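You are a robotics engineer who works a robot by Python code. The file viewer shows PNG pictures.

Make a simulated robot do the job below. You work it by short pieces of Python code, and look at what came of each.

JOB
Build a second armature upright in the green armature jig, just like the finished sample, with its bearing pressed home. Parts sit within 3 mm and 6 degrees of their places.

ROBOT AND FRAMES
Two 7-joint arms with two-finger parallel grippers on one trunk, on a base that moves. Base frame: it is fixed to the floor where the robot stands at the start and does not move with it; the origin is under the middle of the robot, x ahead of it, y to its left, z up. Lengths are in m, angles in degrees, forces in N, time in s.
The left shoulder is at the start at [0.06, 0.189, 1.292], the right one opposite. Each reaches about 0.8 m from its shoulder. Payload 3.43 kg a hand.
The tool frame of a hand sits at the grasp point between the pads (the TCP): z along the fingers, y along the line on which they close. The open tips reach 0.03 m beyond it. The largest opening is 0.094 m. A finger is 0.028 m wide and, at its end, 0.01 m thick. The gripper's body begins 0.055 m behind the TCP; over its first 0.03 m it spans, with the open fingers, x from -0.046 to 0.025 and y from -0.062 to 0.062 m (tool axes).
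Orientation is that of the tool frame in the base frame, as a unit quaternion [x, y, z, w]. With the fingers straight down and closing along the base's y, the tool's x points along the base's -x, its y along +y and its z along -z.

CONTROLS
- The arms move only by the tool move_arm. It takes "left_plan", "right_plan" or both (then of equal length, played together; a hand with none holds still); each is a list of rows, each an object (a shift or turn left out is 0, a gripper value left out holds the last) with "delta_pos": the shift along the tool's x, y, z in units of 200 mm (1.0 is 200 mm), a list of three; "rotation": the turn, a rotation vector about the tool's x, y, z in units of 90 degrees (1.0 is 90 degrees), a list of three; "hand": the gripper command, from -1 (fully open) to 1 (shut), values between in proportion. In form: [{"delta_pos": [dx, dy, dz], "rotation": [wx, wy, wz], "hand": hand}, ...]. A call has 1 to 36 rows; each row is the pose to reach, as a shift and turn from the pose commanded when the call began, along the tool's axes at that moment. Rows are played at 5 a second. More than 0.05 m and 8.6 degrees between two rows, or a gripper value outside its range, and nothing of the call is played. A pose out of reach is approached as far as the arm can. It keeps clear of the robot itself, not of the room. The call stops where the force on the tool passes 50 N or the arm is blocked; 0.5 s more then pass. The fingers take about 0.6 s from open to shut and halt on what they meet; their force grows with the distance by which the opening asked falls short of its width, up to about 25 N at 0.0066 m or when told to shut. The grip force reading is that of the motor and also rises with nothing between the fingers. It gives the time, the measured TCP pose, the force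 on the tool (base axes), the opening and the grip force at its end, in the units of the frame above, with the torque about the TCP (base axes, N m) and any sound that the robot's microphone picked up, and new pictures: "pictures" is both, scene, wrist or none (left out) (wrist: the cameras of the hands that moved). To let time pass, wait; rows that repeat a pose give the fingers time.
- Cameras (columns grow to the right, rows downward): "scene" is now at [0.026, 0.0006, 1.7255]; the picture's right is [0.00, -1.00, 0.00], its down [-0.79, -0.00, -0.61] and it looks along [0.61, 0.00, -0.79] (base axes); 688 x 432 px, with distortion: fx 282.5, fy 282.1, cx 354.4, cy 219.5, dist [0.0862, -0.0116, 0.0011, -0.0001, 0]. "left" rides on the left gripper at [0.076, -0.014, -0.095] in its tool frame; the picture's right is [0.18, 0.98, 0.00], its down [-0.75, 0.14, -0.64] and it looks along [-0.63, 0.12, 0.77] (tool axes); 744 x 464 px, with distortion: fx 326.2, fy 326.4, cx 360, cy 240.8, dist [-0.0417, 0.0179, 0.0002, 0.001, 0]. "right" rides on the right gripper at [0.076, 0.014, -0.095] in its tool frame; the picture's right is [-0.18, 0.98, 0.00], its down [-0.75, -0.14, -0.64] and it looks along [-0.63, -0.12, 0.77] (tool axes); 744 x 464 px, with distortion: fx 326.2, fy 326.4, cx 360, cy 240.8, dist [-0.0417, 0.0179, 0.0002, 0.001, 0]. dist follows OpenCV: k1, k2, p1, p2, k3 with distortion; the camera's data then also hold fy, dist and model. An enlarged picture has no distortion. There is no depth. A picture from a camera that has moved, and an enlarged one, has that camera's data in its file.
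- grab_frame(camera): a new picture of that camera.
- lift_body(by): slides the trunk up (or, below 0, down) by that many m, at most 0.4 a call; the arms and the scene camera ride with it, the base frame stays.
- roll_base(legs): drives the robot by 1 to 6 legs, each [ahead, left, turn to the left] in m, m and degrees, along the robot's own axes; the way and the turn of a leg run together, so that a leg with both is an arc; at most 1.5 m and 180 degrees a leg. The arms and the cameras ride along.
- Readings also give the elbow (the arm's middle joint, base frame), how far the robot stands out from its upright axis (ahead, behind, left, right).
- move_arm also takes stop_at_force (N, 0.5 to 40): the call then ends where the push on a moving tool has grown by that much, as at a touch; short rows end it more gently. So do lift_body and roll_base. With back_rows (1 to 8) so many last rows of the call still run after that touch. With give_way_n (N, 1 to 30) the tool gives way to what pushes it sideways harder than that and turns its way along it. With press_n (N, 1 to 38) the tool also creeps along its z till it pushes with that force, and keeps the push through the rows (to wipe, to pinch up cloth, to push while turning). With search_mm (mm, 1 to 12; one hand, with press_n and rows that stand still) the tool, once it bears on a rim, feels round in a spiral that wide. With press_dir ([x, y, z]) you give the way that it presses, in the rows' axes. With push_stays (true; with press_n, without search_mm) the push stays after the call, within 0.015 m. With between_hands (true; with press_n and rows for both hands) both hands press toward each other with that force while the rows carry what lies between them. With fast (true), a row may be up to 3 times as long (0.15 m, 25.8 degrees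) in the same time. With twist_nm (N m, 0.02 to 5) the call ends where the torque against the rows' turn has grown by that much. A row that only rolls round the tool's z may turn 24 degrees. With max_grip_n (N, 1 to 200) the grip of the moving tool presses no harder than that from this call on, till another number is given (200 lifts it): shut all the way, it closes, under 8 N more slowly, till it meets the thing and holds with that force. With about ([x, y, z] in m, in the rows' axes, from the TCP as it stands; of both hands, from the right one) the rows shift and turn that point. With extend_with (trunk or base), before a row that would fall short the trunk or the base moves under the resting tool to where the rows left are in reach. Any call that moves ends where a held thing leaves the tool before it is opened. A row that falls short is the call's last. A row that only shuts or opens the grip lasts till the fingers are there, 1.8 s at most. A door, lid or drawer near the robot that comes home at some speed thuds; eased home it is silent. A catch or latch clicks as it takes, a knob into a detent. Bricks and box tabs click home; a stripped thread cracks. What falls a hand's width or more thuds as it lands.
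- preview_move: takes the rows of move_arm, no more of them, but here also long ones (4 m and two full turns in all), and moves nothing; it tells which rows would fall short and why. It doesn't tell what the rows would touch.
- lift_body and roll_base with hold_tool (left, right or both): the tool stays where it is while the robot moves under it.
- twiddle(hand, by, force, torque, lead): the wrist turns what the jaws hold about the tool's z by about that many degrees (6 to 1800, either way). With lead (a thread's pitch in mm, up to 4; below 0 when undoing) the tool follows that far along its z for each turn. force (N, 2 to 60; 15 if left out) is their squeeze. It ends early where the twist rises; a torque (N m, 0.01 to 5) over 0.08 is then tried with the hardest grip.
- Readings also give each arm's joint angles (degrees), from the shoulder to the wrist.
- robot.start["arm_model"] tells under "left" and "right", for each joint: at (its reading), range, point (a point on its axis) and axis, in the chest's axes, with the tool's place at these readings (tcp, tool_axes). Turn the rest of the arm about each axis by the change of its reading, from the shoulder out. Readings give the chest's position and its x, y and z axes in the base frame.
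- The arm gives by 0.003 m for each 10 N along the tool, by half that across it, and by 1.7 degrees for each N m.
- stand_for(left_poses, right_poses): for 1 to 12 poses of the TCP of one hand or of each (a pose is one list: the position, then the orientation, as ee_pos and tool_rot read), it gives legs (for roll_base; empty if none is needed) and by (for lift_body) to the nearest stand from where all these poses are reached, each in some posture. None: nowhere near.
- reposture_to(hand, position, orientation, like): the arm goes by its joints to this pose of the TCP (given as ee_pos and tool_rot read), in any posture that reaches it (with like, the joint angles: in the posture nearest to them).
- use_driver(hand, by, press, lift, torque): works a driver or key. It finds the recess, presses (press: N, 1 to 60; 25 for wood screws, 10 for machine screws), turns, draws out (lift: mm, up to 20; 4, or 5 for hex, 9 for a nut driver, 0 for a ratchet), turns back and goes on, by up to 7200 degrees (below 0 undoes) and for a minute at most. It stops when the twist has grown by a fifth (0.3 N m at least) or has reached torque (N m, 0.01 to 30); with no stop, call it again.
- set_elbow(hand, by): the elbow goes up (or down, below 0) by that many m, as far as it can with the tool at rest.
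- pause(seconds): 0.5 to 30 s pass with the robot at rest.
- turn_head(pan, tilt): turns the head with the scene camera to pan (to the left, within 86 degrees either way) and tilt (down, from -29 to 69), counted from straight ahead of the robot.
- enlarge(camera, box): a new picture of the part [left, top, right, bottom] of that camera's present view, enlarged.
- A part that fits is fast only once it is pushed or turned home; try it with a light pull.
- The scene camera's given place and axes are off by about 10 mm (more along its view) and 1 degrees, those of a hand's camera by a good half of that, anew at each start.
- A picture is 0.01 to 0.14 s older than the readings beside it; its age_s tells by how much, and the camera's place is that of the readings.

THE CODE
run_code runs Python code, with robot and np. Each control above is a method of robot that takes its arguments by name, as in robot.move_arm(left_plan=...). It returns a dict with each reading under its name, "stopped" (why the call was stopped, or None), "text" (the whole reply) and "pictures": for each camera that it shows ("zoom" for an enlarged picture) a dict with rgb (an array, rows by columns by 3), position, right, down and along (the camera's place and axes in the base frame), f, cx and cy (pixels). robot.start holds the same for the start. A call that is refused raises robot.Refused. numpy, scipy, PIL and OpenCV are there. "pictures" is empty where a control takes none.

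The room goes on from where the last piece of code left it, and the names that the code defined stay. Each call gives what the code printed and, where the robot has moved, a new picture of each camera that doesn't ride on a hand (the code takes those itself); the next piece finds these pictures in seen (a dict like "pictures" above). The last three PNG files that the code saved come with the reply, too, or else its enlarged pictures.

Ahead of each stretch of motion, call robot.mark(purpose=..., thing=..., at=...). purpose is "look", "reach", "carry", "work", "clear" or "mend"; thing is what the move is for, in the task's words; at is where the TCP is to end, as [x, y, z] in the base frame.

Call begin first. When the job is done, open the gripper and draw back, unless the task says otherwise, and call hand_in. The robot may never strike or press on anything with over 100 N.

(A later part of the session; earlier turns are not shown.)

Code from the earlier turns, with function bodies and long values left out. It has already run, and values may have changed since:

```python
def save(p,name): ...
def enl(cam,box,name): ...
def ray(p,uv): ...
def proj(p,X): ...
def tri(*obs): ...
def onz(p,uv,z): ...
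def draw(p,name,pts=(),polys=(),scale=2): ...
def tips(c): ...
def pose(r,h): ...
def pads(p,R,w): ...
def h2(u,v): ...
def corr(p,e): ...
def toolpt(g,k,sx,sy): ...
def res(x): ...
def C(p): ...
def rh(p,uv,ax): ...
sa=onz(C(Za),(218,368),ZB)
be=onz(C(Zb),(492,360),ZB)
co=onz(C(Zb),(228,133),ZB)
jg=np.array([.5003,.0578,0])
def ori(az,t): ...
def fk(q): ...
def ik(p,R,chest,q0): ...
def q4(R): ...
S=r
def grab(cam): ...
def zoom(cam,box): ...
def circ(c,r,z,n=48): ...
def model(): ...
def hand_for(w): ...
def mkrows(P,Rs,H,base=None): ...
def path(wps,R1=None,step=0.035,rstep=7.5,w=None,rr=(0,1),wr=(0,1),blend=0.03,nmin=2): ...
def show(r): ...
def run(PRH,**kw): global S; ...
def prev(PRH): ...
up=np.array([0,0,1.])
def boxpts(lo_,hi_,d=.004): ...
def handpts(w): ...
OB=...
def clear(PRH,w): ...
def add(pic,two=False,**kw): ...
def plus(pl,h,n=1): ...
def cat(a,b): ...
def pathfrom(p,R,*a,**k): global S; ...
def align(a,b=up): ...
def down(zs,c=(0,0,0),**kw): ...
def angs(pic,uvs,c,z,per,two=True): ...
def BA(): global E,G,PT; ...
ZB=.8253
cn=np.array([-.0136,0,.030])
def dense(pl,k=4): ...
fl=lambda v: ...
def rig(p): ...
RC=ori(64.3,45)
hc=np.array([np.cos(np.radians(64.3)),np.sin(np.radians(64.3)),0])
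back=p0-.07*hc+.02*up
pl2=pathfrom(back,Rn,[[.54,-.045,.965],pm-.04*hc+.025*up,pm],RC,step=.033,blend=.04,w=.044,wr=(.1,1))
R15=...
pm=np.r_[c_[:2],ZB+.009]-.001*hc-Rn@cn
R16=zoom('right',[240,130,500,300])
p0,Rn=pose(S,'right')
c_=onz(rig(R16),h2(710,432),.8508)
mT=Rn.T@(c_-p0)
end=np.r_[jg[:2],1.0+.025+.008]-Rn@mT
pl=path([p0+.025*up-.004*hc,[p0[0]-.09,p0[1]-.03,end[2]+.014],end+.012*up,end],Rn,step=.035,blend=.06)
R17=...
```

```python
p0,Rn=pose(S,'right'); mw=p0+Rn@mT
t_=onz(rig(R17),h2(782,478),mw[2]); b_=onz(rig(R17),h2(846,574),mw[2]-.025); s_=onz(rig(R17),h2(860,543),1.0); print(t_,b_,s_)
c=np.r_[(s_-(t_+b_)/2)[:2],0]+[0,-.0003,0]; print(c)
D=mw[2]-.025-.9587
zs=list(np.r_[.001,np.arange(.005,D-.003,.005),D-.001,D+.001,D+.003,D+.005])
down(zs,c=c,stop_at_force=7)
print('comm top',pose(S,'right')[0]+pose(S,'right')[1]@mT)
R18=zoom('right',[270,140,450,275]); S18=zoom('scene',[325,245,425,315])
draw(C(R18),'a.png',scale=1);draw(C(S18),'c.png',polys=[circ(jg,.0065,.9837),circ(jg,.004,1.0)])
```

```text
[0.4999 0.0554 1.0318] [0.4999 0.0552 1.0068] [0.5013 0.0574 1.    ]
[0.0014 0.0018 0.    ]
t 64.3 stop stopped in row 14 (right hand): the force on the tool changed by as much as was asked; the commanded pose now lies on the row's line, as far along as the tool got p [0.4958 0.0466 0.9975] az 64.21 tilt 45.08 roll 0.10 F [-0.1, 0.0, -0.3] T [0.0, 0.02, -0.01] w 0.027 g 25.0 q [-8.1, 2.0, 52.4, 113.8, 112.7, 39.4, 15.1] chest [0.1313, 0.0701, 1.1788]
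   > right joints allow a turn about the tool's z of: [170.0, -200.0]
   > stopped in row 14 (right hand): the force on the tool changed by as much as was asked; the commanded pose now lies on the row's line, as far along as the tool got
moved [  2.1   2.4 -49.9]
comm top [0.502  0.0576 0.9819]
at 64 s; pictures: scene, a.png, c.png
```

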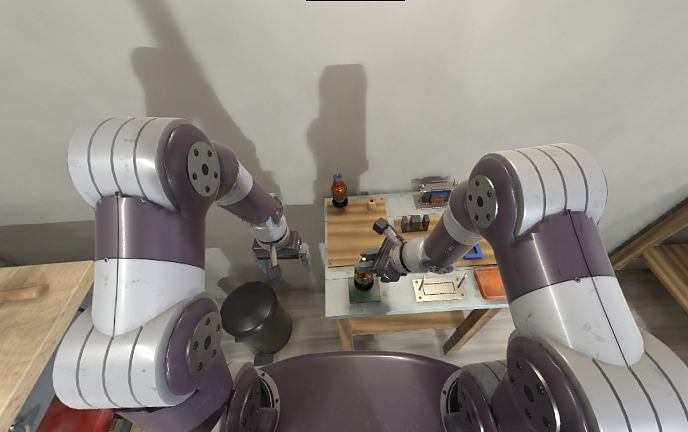

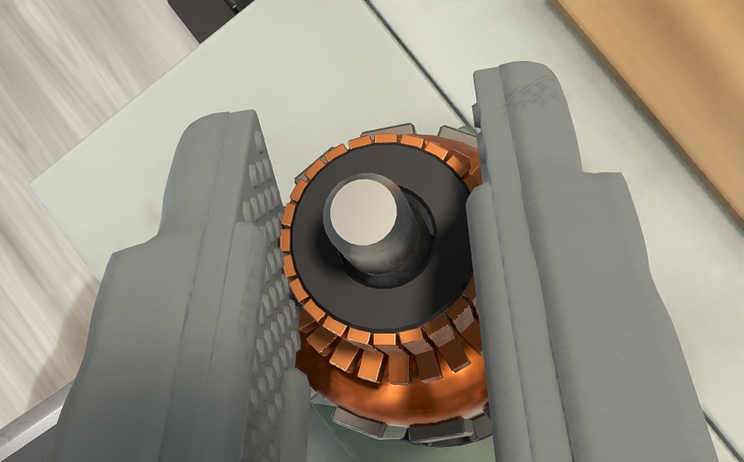

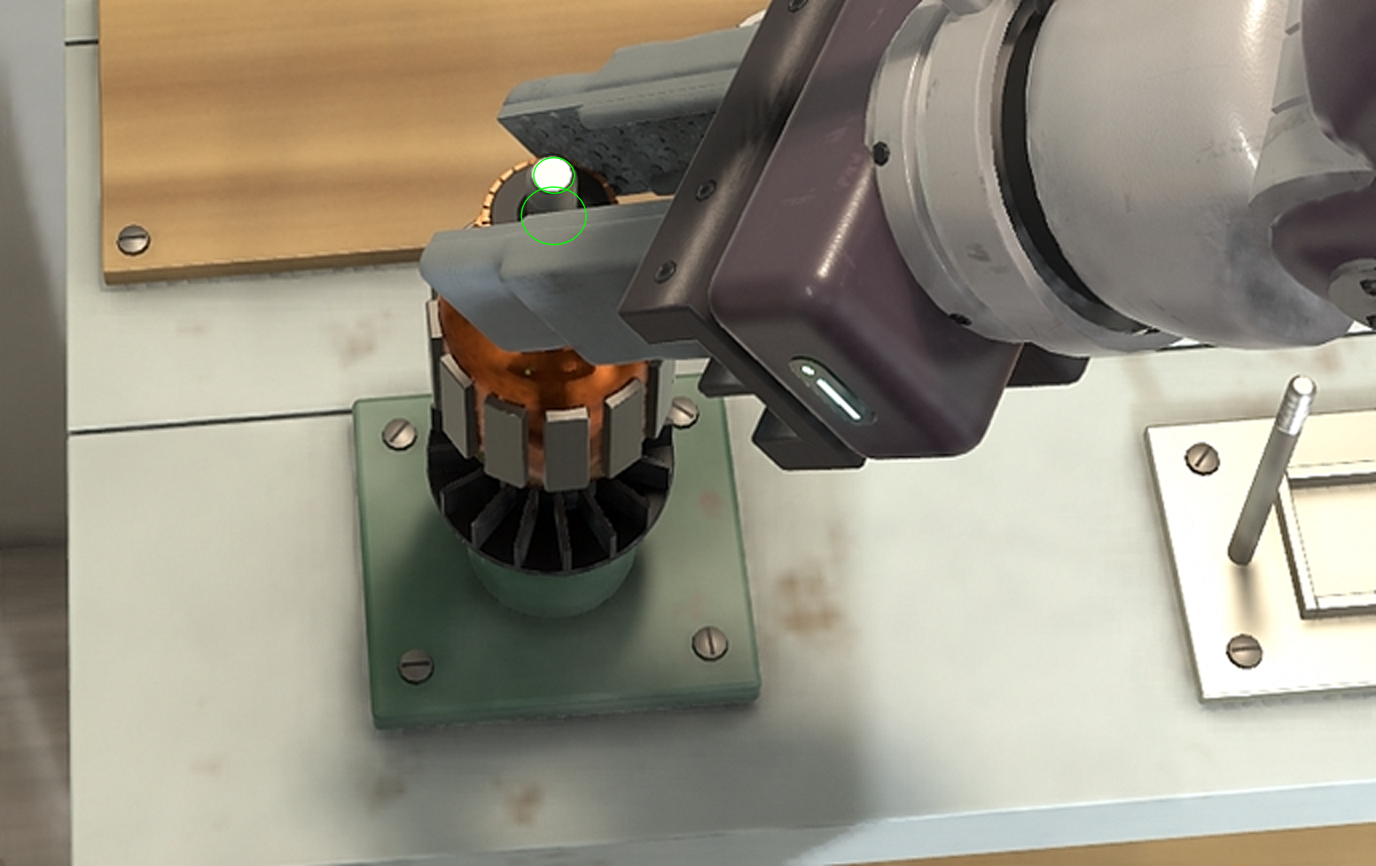

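```python
OB['comm']=[(jg,.018,.958,.966),(jg,.0137,.958,.984)]
RB=ori(72,0); pb=np.r_[be[:2],.8578]
p0,Rn=pose(S,'right'); back=p0-.025*hc+.05*up
pl=cat((np.array([p0]),[Rn],[hand_for(.048)]),path([back],Rn,step=.025))
pl2=pathfrom(back,Rn,[pb+[-.01,0,.185],pb+.014*up],RB,step=.032,blend=.07,rr=(.1,.85))
prev(cat(pl,pl2))
if min(clear(dense(pl),.048),clear(dense(pl2),.048))>.005:
    robot.mark(purpose='clear',thing='commutator',at=fl(back)); run(pl)
    robot.mark(purpose='reach',thing='bearing',at=fl(pb)); run(pl2)
    R19=zoom('right',[260,100,460,250]); S19=zoom('scene',[325,215,435,305])
    cs=[circ(be,.0145,.8345),circ(be,.0055,.8345),circ(jg,.004,1.0),circ(jg,.0137,.983)]
    draw(rig(R19),'a.png',polys=cs[:2]);draw(C(S19),'b.png',polys=cs); print(pb)
```

```text
16 every row is in reach
{('shaft', 'fing'): 17.5, ('core', 'fing'): 8.2, ('comm', 'fing'): 5.5}
{('shaft', 'fing'): 17.9, ('bear', 'fing'): 10.7, ('board', 'fing'): 16.5, ('ecore', 'fing'): 29.6}
t 66.0 stop None p [0.4853 0.0232 1.048 ] az 64.15 tilt 45.04 roll 0.07 F [0.5, -0.5, -0.4] T [-0.04, 0.01, 0.02] w 0.0479 g 0.0 q [-3.0, -4.2, 42.7, 123.5, 99.9, 38.9, 25.3] chest [0.1312, 0.07, 1.1789]
   > right joints allow a turn about the tool's z of: [160.0, -210.0]
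t 68.8 stop None p [ 0.6281 -0.0042  0.871 ] az 72.18 tilt 0.16 roll -0.03 F [0.3, 0.9, -0.2] T [-0.01, -0.01, -0.03] w 0.0479 g 0.0 q [-14.6, 56.8, 8.9, 86.0, 0.4, 28.1, 122.1] chest [0.1321, 0.0705, 1.1789]
   > right joints allow a turn about the tool's z of: [50.0, -290.0]
[ 0.6282 -0.0051  0.8578]
at 69 s; pictures: scene, a.png, b.png
```

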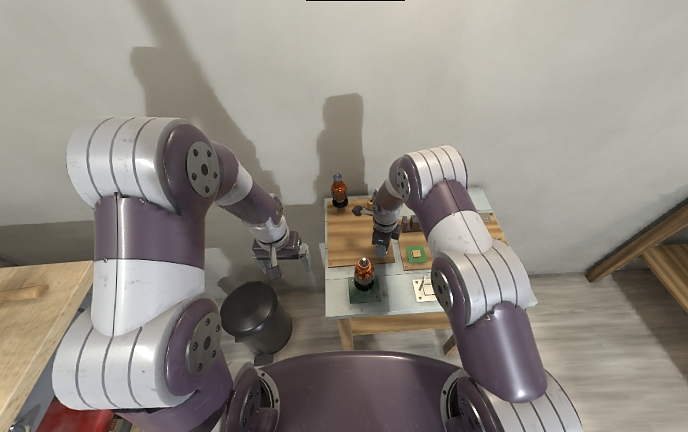

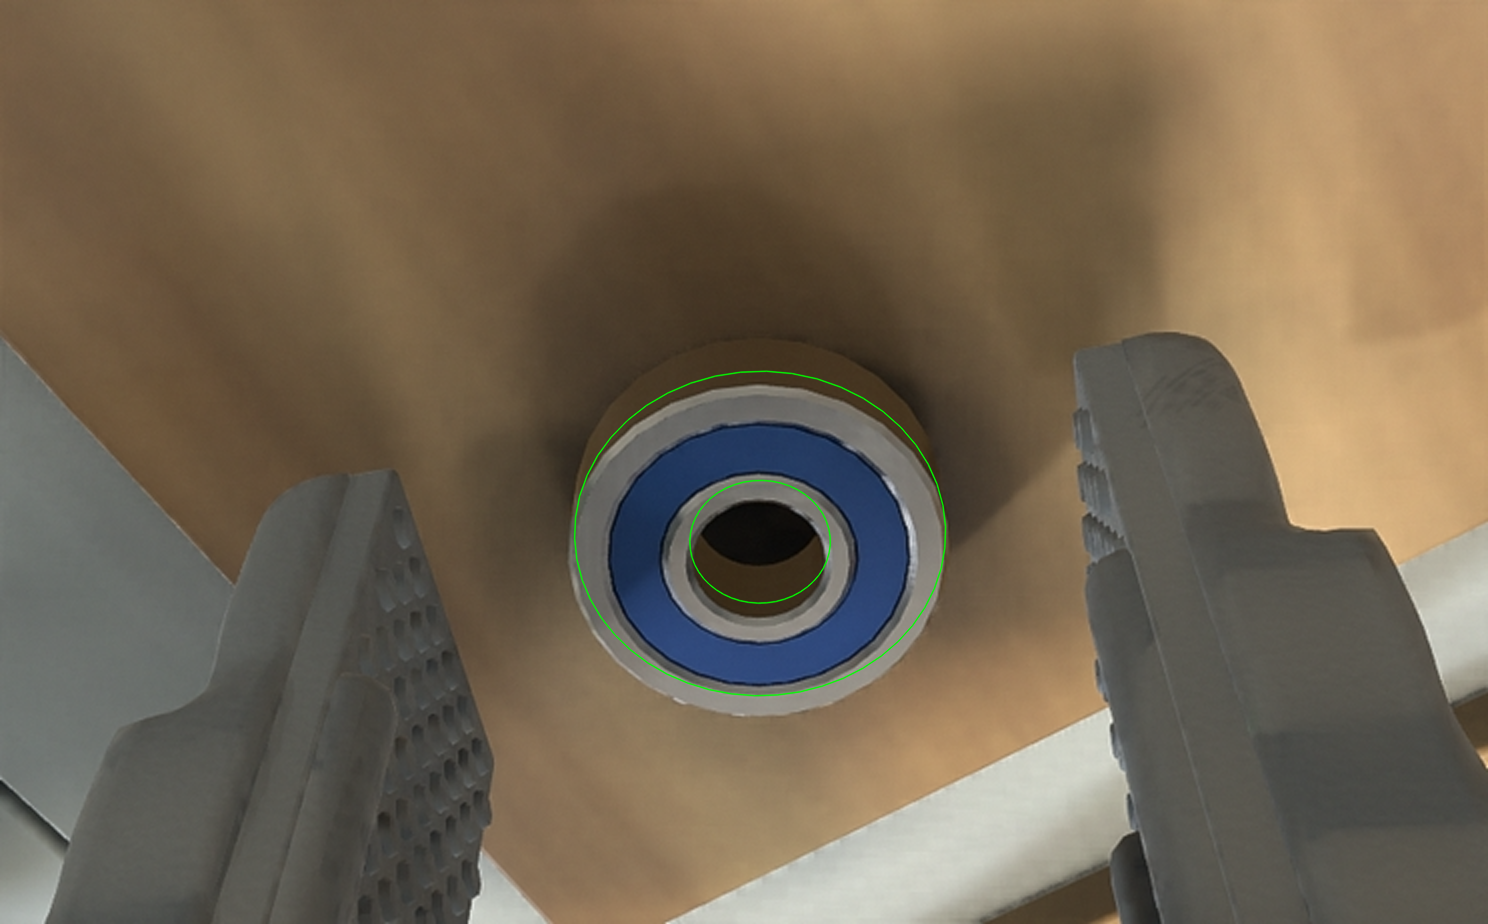

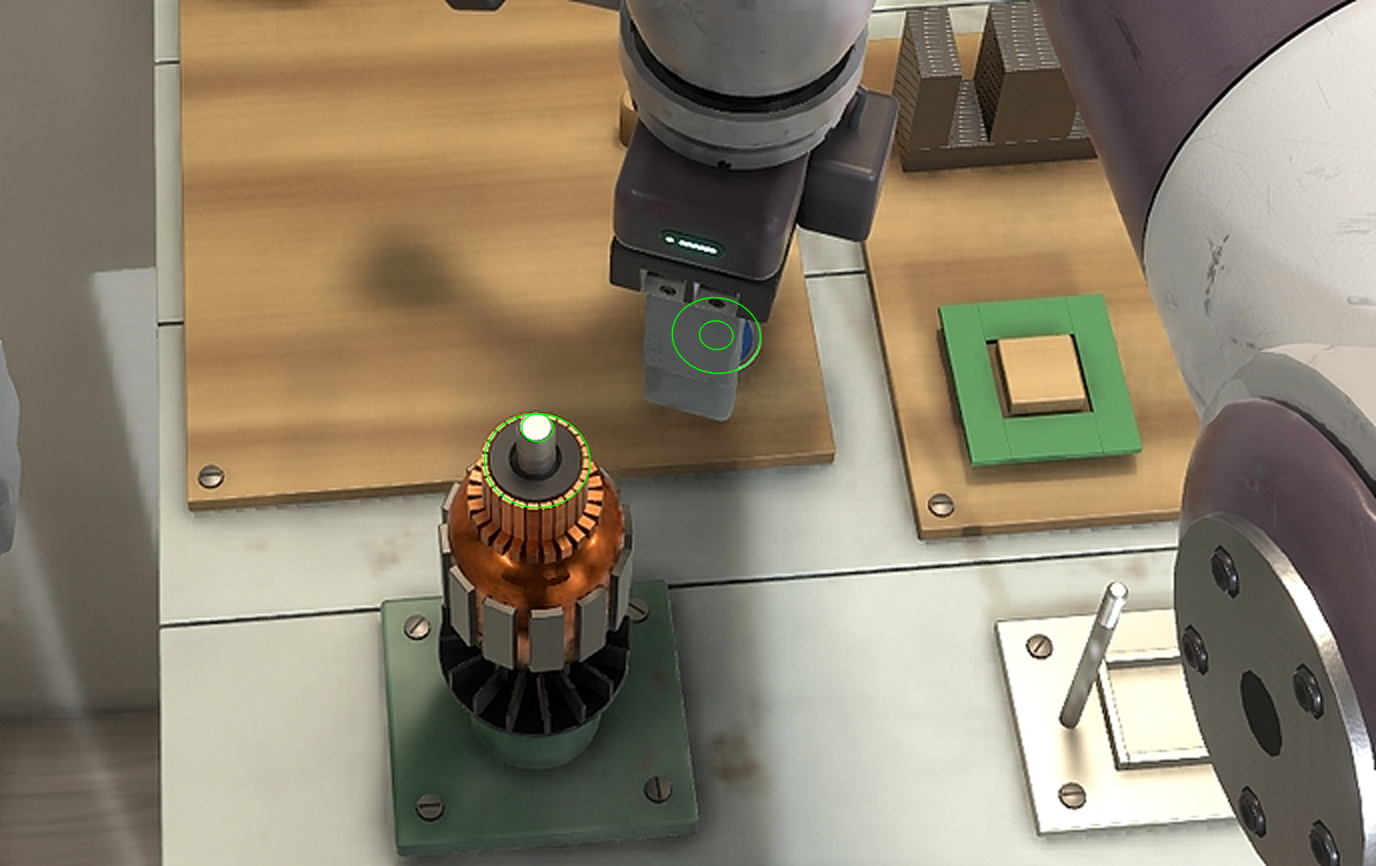

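```python
b_=onz(rig(R19),h2(759,559),.8355); print(b_)
pb=np.r_[b_[:2],.8575]
run(path([pb],RB,step=.006,w=.04),stop_at_force=3)
p0,Rn=pose(S,'right'); dz=.0008 if (S['stopped'] or S['right_wrist_force'][2]>1.5) else 0
run(([p0+dz*up],[Rn],[1.0]))
R20=zoom('right',[260,100,460,250]); L20=zoom('left',[10,150,170,260]); draw(rig(R20),'a.png'); draw(C(L20),'b.png',scale=1)
```

```text
[ 0.6278 -0.0059  0.8355]
t 70.0 stop None p [ 0.6278 -0.0046  0.8579] az 72.18 tilt -0.16 roll 0.03 F [0.3, 0.5, 0.8] T [0.03, 0.0, 0.01] w 0.0401 g 0.0 q [-14.6, 58.8, 9.2, 84.6, -0.6, 27.5, 123.0] chest [0.1331, 0.0699, 1.179]
   > right joints allow a turn about the tool's z of: [50.0, -290.0]
t 70.5 stop None p [ 0.6277 -0.0043  0.858 ] az 72.18 tilt -0.28 roll -0.20 F [0.5, -0.8, 0.0] T [0.01, 0.02, 0.02] w 0.0286 g 25.0 q [-14.6, 58.8, 9.1, 84.6, -0.6, 27.7, 123.0] chest [0.1331, 0.0699, 1.179]
   > right joints allow a turn about the tool's z of: [50.0, -290.0]
at 71 s; pictures: scene, a.png, b.png
```

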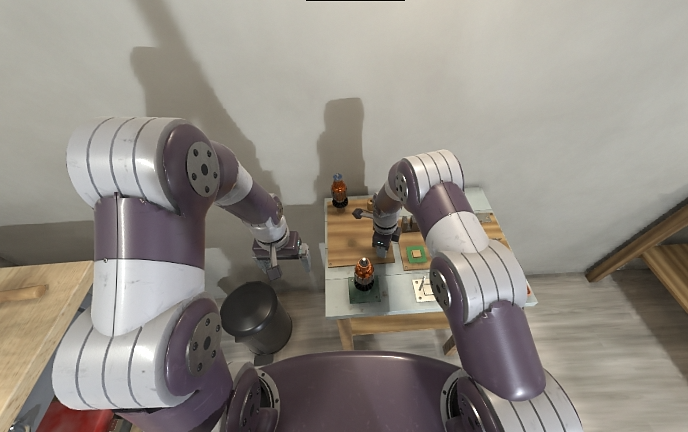

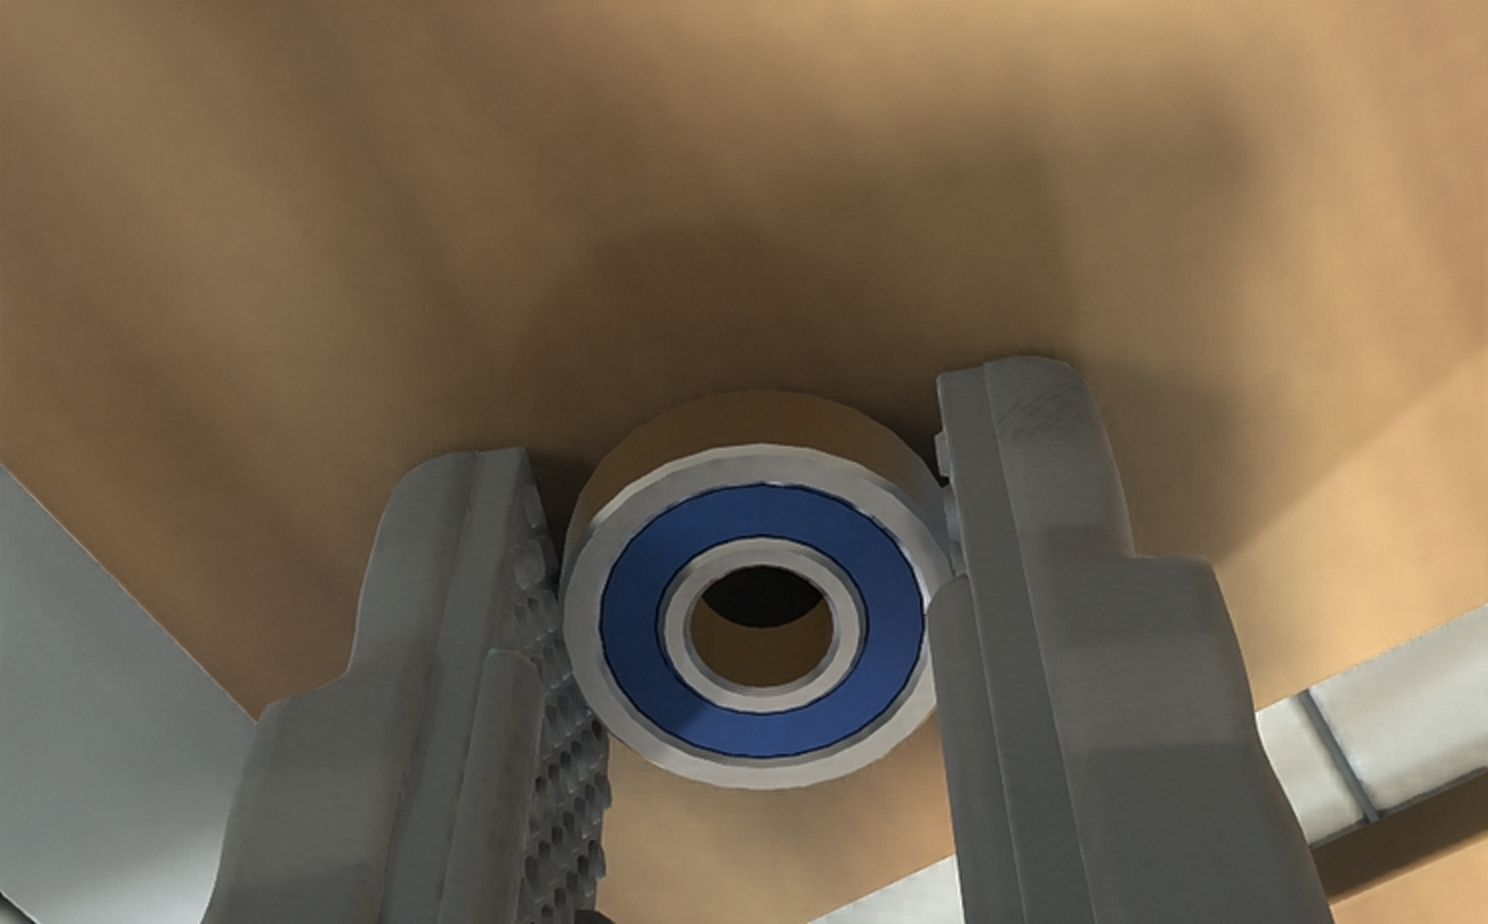

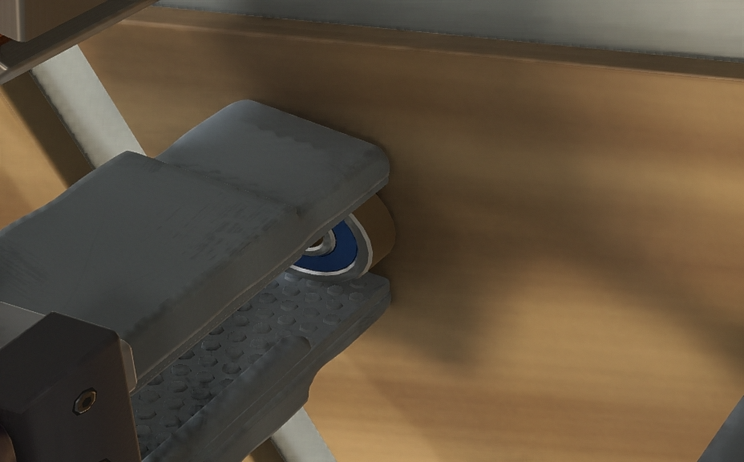

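```python
p0,Rn=pose(S,'right'); b_=onz(rig(R20),h2(762,627),.8357); bT=Rn.T@(b_-p0); print(bT)
bT[1]=0.0002
end=np.r_[jg[:2],1.0+.0095+.006]-RB@bT
del OB['bear']
pl=path([p0+.03*up,[p0[0]-.03,p0[1]+.015,end[2]+.016],end+.014*up,end],RB,step=.032,blend=.05)
prev(pl)
if clear(dense((pl[0][1:],pl[1][1:])),.029)>.005:
    robot.mark(purpose='carry',thing='bearing',at=fl(end)); run(pl)
    R21=zoom('right',[300,140,420,230]); S21=zoom('scene',[325,235,425,305])
    draw(rig(R21),'a.png',polys=[circ(jg,.004,1.0),circ(jg,.0137,.983),circ(jg,.0065,.983)]);draw(C(S21),'b.png',polys=[circ(jg,.0148,1.0155),circ(jg,.0148,1.006)])
```

```text
[0.0004 0.0008 0.0223]
12 every row is in reach
{('shaft', 'fing'): 10.8, ('left', 'cam'): 23.7, ('comm', 'fing'): 23.8}
t 73.3 stop None p [0.501  0.0562 1.0372] az 71.86 tilt 0.21 roll 0.29 F [0.4, -0.1, 0.2] T [-0.03, -0.05, 0.01] w 0.0286 g 25.0 q [-29.4, 21.1, 10.1, 113.7, -0.3, 34.6, 137.8] chest [0.1329, 0.07, 1.179]
   > right joints allow a turn about the tool's z of: [30.0, -310.0]
at 73 s; pictures: scene, a.png, b.png
```

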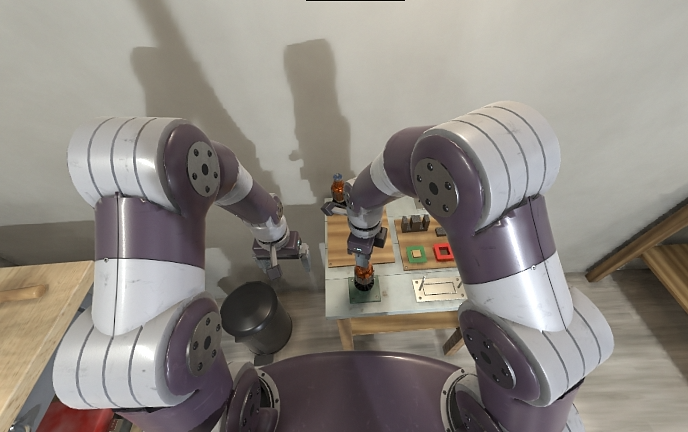

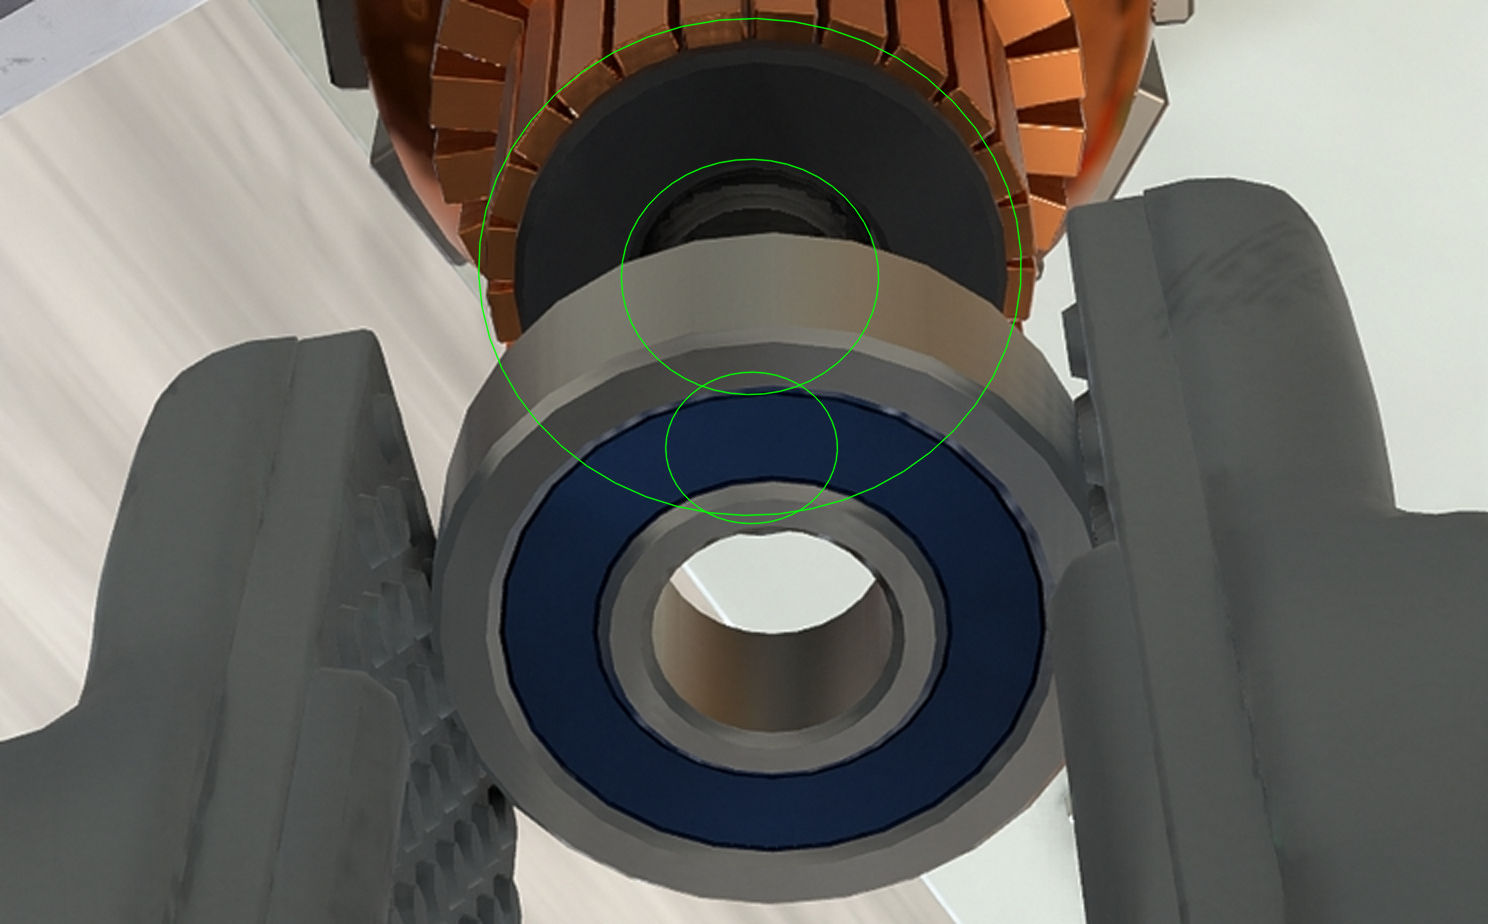

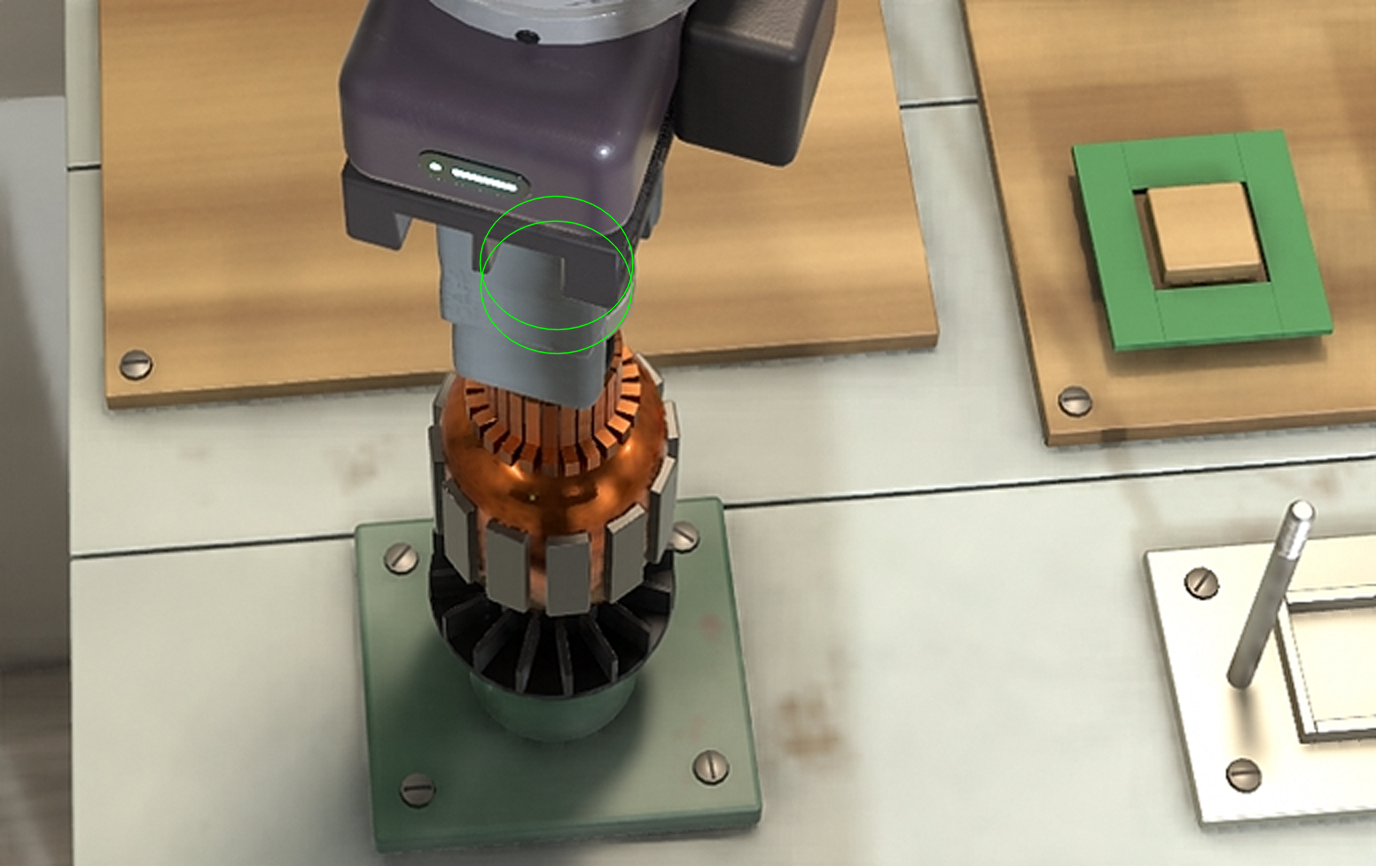

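```python
p0,Rn=pose(S,'right'); bw=p0+Rn@bT
t_=onz(rig(R21),h2(773,632),bw[2]); s_=onz(rig(R21),h2(759,287),.9835); print(t_,s_)
c=np.r_[(s_-t_)[:2],0]; print(c)
zs=[.001,.004,.007,.010,.013,.016,.019,.021,.023,.025,.027]
robot.mark(purpose='carry',thing='bearing',at=fl(p0+c-.022*up))
down(zs,c=c,stop_at_force=8)
print('bearing top',pose(S,'right')[0]+pose(S,'right')[1]@bT)
R22=zoom('right',[290,125,430,225]); S22=zoom('scene',[335,245,405,295])
draw(rig(R22),'a.png');draw(C(S22),'c.png',scale=1)
```

```text
[0.502  0.0563 1.0149] [0.5018 0.0568 0.9835]
[-0.0002  0.0005  0.    ]
t 76.0 stop stopped in row 11 (right hand): the force on the tool changed by as much as was asked; the commanded pose now lies on the row's line, as far along as the tool got p [0.4999 0.0571 1.015 ] az 71.86 tilt 0.21 roll 0.29 F [-0.1, 0.7, -1.0] T [0.03, 0.0, 0.02] w 0.0286 g 25.5 q [-29.5, 23.3, 11.8, 113.4, -0.2, 31.0, 137.7] chest [0.1313, 0.0705, 1.1788]
   > right joints allow a turn about the tool's z of: [30.0, -310.0]
   > heard: snap
   > stopped in row 11 (right hand): the force on the tool changed by as much as was asked; the commanded pose now lies on the row's line, as far along as the tool got
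moved [ -1.1   0.9 -22.2]
bearing top [0.5004 0.0575 0.9927]
at 76 s; pictures: scene, a.png, c.png
```

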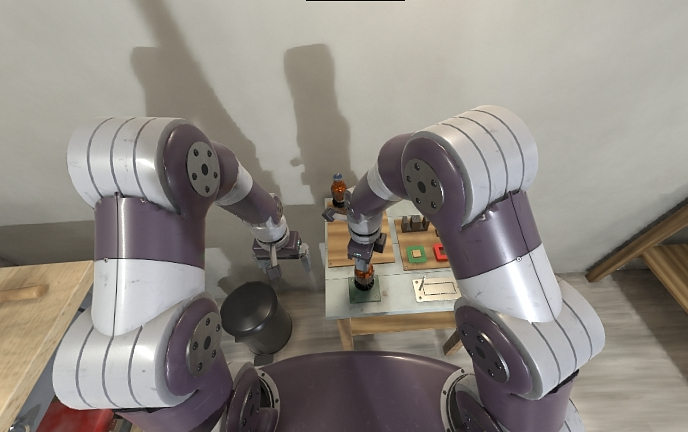

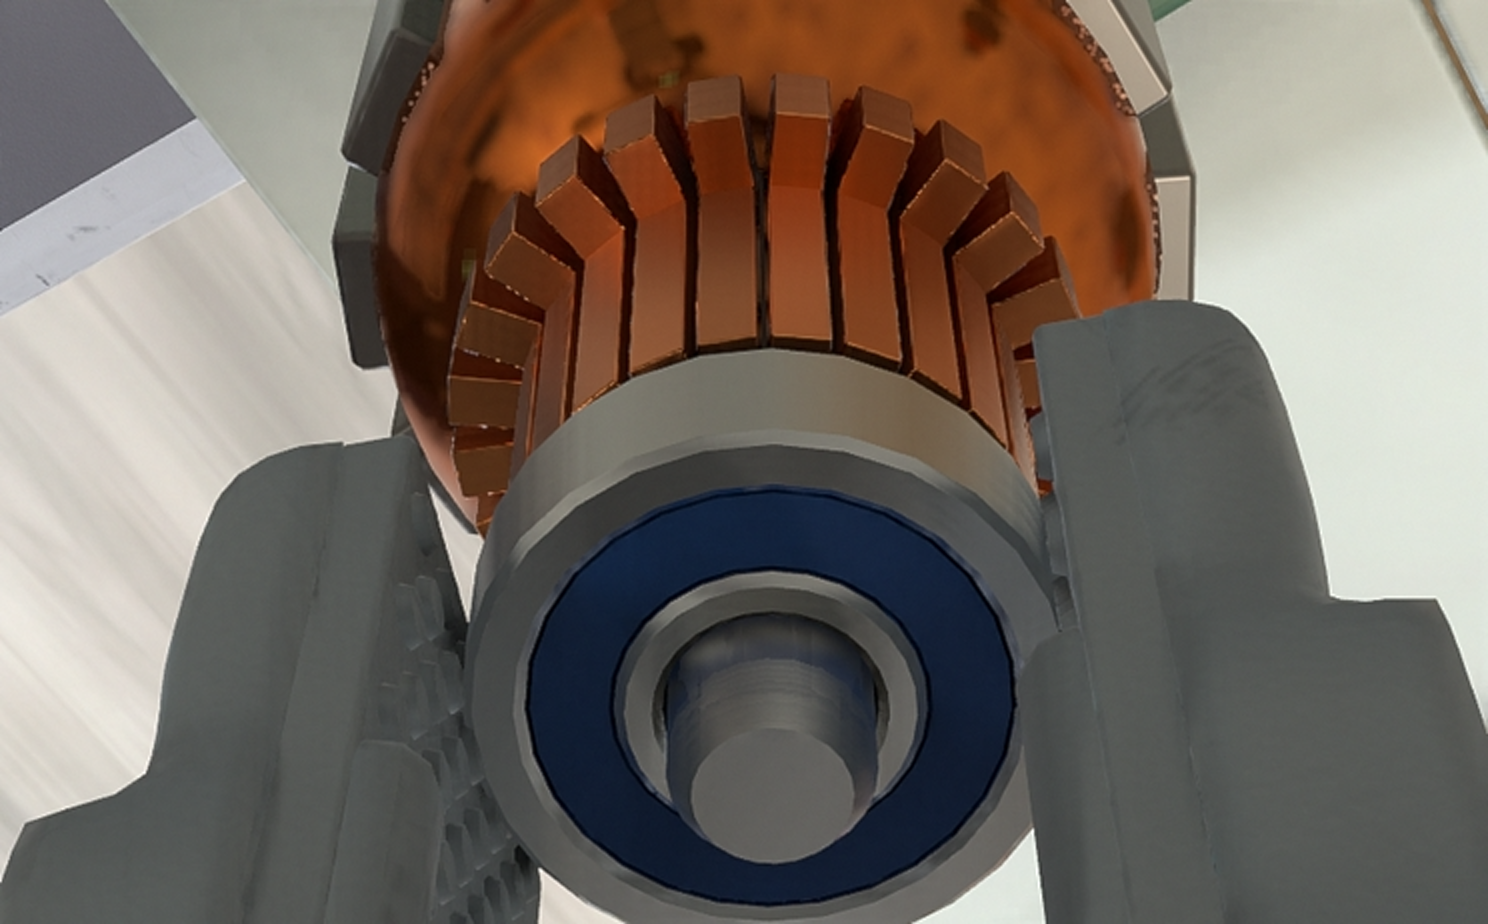

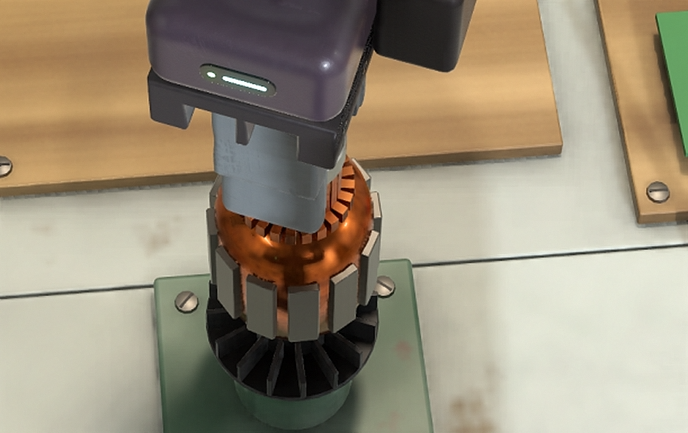

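```python
pseat,Rn=pose(S,'right')
robot.mark(purpose='work',thing='bearing',at=fl(pseat))
run(([pseat]*4,[Rn]*4,[None]*4),press_n=22)
print((pose(S,'right')[0]-pseat)*1000); print(S['text'])
R23=zoom('right',[290,125,430,225]); draw(rig(R23),'a.png')
```

```text
t 77.2 stop None p [0.5007 0.0564 1.0106] az 72.02 tilt 0.33 roll 0.52 F [-0.8, -0.1, 13.1] T [0.06, 0.06, 0.09] w 0.0285 g 25.3 q [-29.4, 24.0, 12.3, 113.1, -0.2, 29.9, 137.6] chest [0.1295, 0.0715, 1.1788]
   > right joints allow a turn about the tool's z of: [30.0, -310.0]
[ 0.8 -0.7 -4.4]
time: 77.2
left_ee_pos: [0.5006, 0.2527, 0.9908]
left_tool_rot: [0.0, 1.0, 0.0, -0.001]
left_wrist_force: [0.7, -0.4, 0.7]
left_mean force: [0.02, -0.28, 0.11]
left_torque: [0.03, 0.01, -0.03]
left_gripper_width: 0.0938
left_grasp_force: 0.0
left_joint angles: [-1.2, 14.6, 26.4, 115.3, 0.0, 23.8, 1.1]
left_elbow: [0.3613, 0.2543, 1.4271]
right_ee_pos: [0.5007, 0.0564, 1.0106]
right_tool_rot: [0.809, 0.588, 0.005, 0.002]
right_wrist_force: [-0.8, -0.1, 13.1]
right_mean force: [-0.55, 0.09, 12.18]
right_torque: [0.06, 0.06, 0.09]
right_gripper_width: 0.0285
right_grasp_force: 25.3
right_joint angles: [-29.4, 24.0, 12.3, 113.1, -0.2, 29.9, 137.6]
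right_elbow: [0.3536, -0.0263, 1.4345]
right joints allow a turn about the tool's z of: [30.0, -310.0]
trunk travel left (down, up): [-0.751, 0.239]
robot x, y, heading: [0.1311, 0.0695, -0.0]
stands out: [0.43, 0.261, 0.263, 0.277]
chest position: [0.1295, 0.0715, 1.1788]
chest axes: [[1.0, 0.0, -0.0003], [0.0, 1.0, -0.0005], [0.0003, 0.0005, 1.0]]
head pan, tilt: [0.2, 52.5]
at 77 s; pictures: scene, a.png
```

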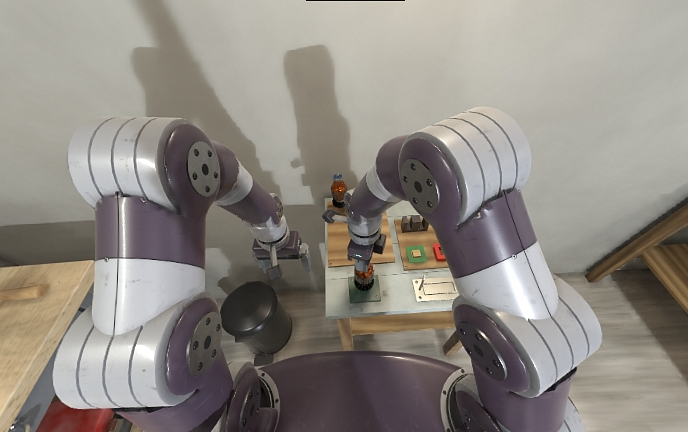

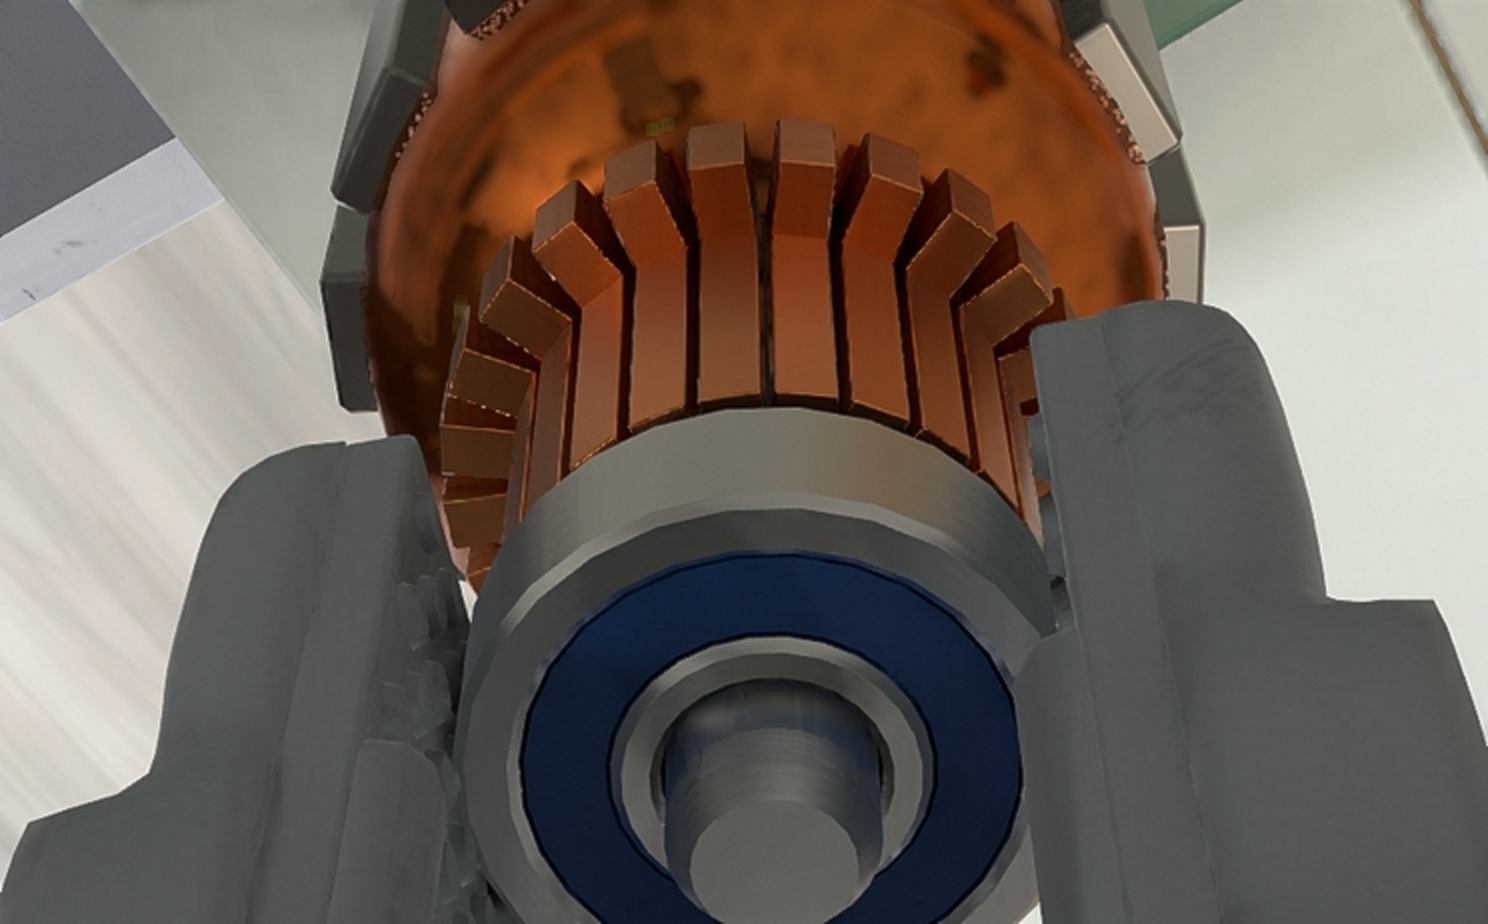

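```python
robot.mark(purpose='work',thing='bearing',at=fl(pose(S,'right')[0]+.001*up))
down([-.0015,-.003])
for i in range(3):
    fz=S['right_wrist_force'][2]
    if fz<-2.5: break
    d=float(np.clip((fz+4)*.0003,.0005,.003)); down([-d/2,-d])
R24=zoom('right',[290,125,430,225]); draw(rig(R24),'a.png')
```

```text
t 77.8 stop None p [0.5002 0.0574 1.0098] az 71.86 tilt 0.24 roll 0.45 F [-0.8, 0.8, 4.6] T [0.06, 0.02, 0.02] w 0.0281 g 25.0 q [-29.5, 24.0, 12.3, 113.2, -0.2, 29.9, 137.6] chest [0.1305, 0.0706, 1.1782]
   > right joints allow a turn about the tool's z of: [30.0, -310.0]
moved [-0.5  1.  -0.8]
t 78.4 stop None p [0.5003 0.0571 1.0098] az 71.86 tilt 0.37 roll 0.27 F [0.3, 0.7, -4.1] T [0.09, 0.01, 0.0] w 0.0281 g 25.0 q [-29.4, 23.9, 12.3, 113.3, -0.1, 29.9, 137.6] chest [0.1323, 0.07, 1.1787]
   > right joints allow a turn about the tool's z of: [30.0, -310.0]
moved [ 0.1 -0.3  0. ]
at 78 s; pictures: scene, a.png
```

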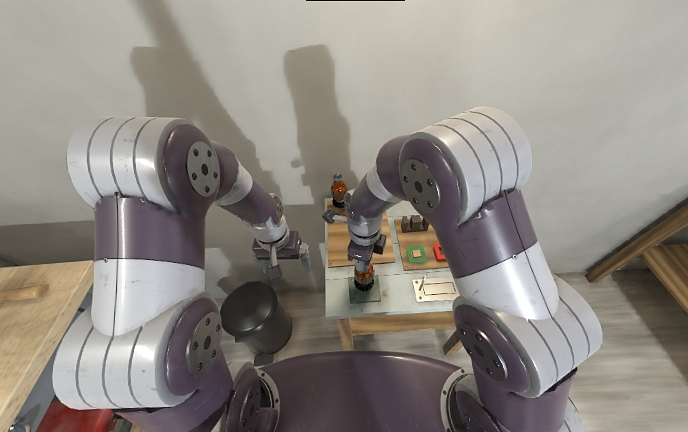

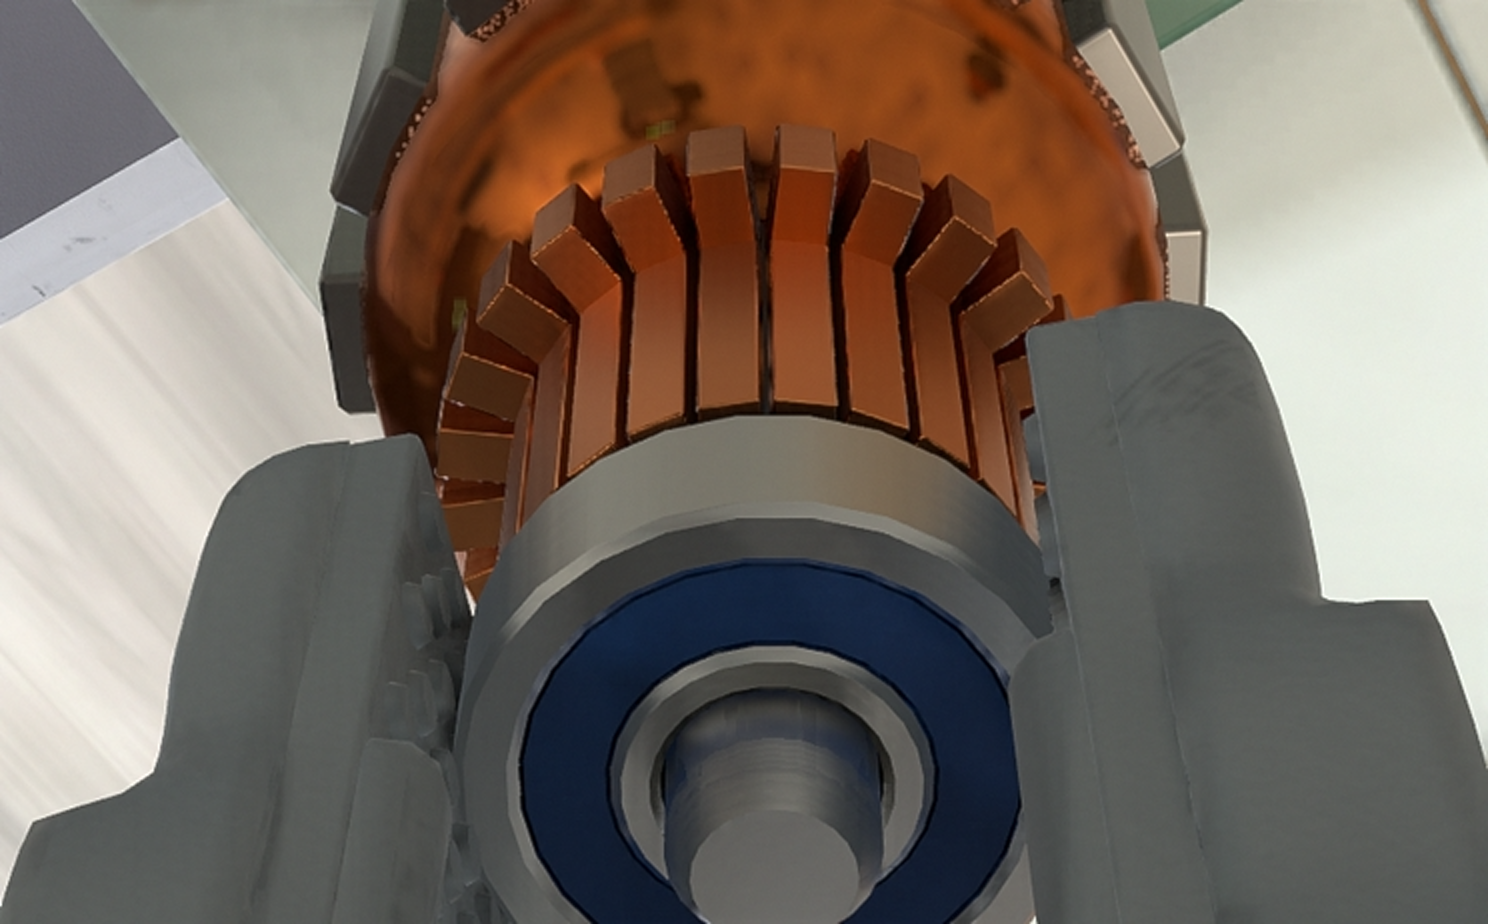

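```python
p0,Rn=pose(S,'right'); end=np.array([.48,-.05,1.10])
OB['bear']=[(jg,.0148,.983,.993)]
pl=cat((np.array([p0-.001*up]),[Rn],[hand_for(.06)]),path([p0+.06*up,end],Rn,step=.025,w=.094,wr=(.4,1)))
if clear(dense(pl),.06)>.005:
    robot.mark(purpose='clear',thing='bearing',at=fl(end)); run(pl)
F1=zoom('scene',[330,252,400,306]); F2=zoom('scene',[310,165,370,212]); F3=grab('right')
draw(C(F1),'a.png',polys=[circ(jg,.0148,.9927),circ(jg,.004,1.0),circ(jg,.0275,.871)]);draw(C(F2),'b.png',polys=[circ(sa,.0148,.9927-.002),circ(sa,.004,.998),circ(sa,.0275,.869)]);draw(C(F3),'c.png')
```

```text
{('shaft', 'fing'): 23.0, ('core', 'fing'): 21.9, ('comm', 'fing'): 15.4, ('bear', 'fing'): 14.2, ('left', 'cam'): 23.5}
t 81.0 stop None p [ 0.4799 -0.0511  1.1025] az 71.86 tilt 0.53 roll 0.24 F [0.5, -0.5, 0.1] T [0.0, -0.01, 0.01] w 0.094 g 0.0 q [-13.0, 5.3, 8.3, 123.7, 0.4, 42.1, 120.9] chest [0.1323, 0.0708, 1.1794]
   > right joints allow a turn about the tool's z of: [50.0, -290.0]
at 81 s; pictures: scene, a.png, b.png, c.png
```

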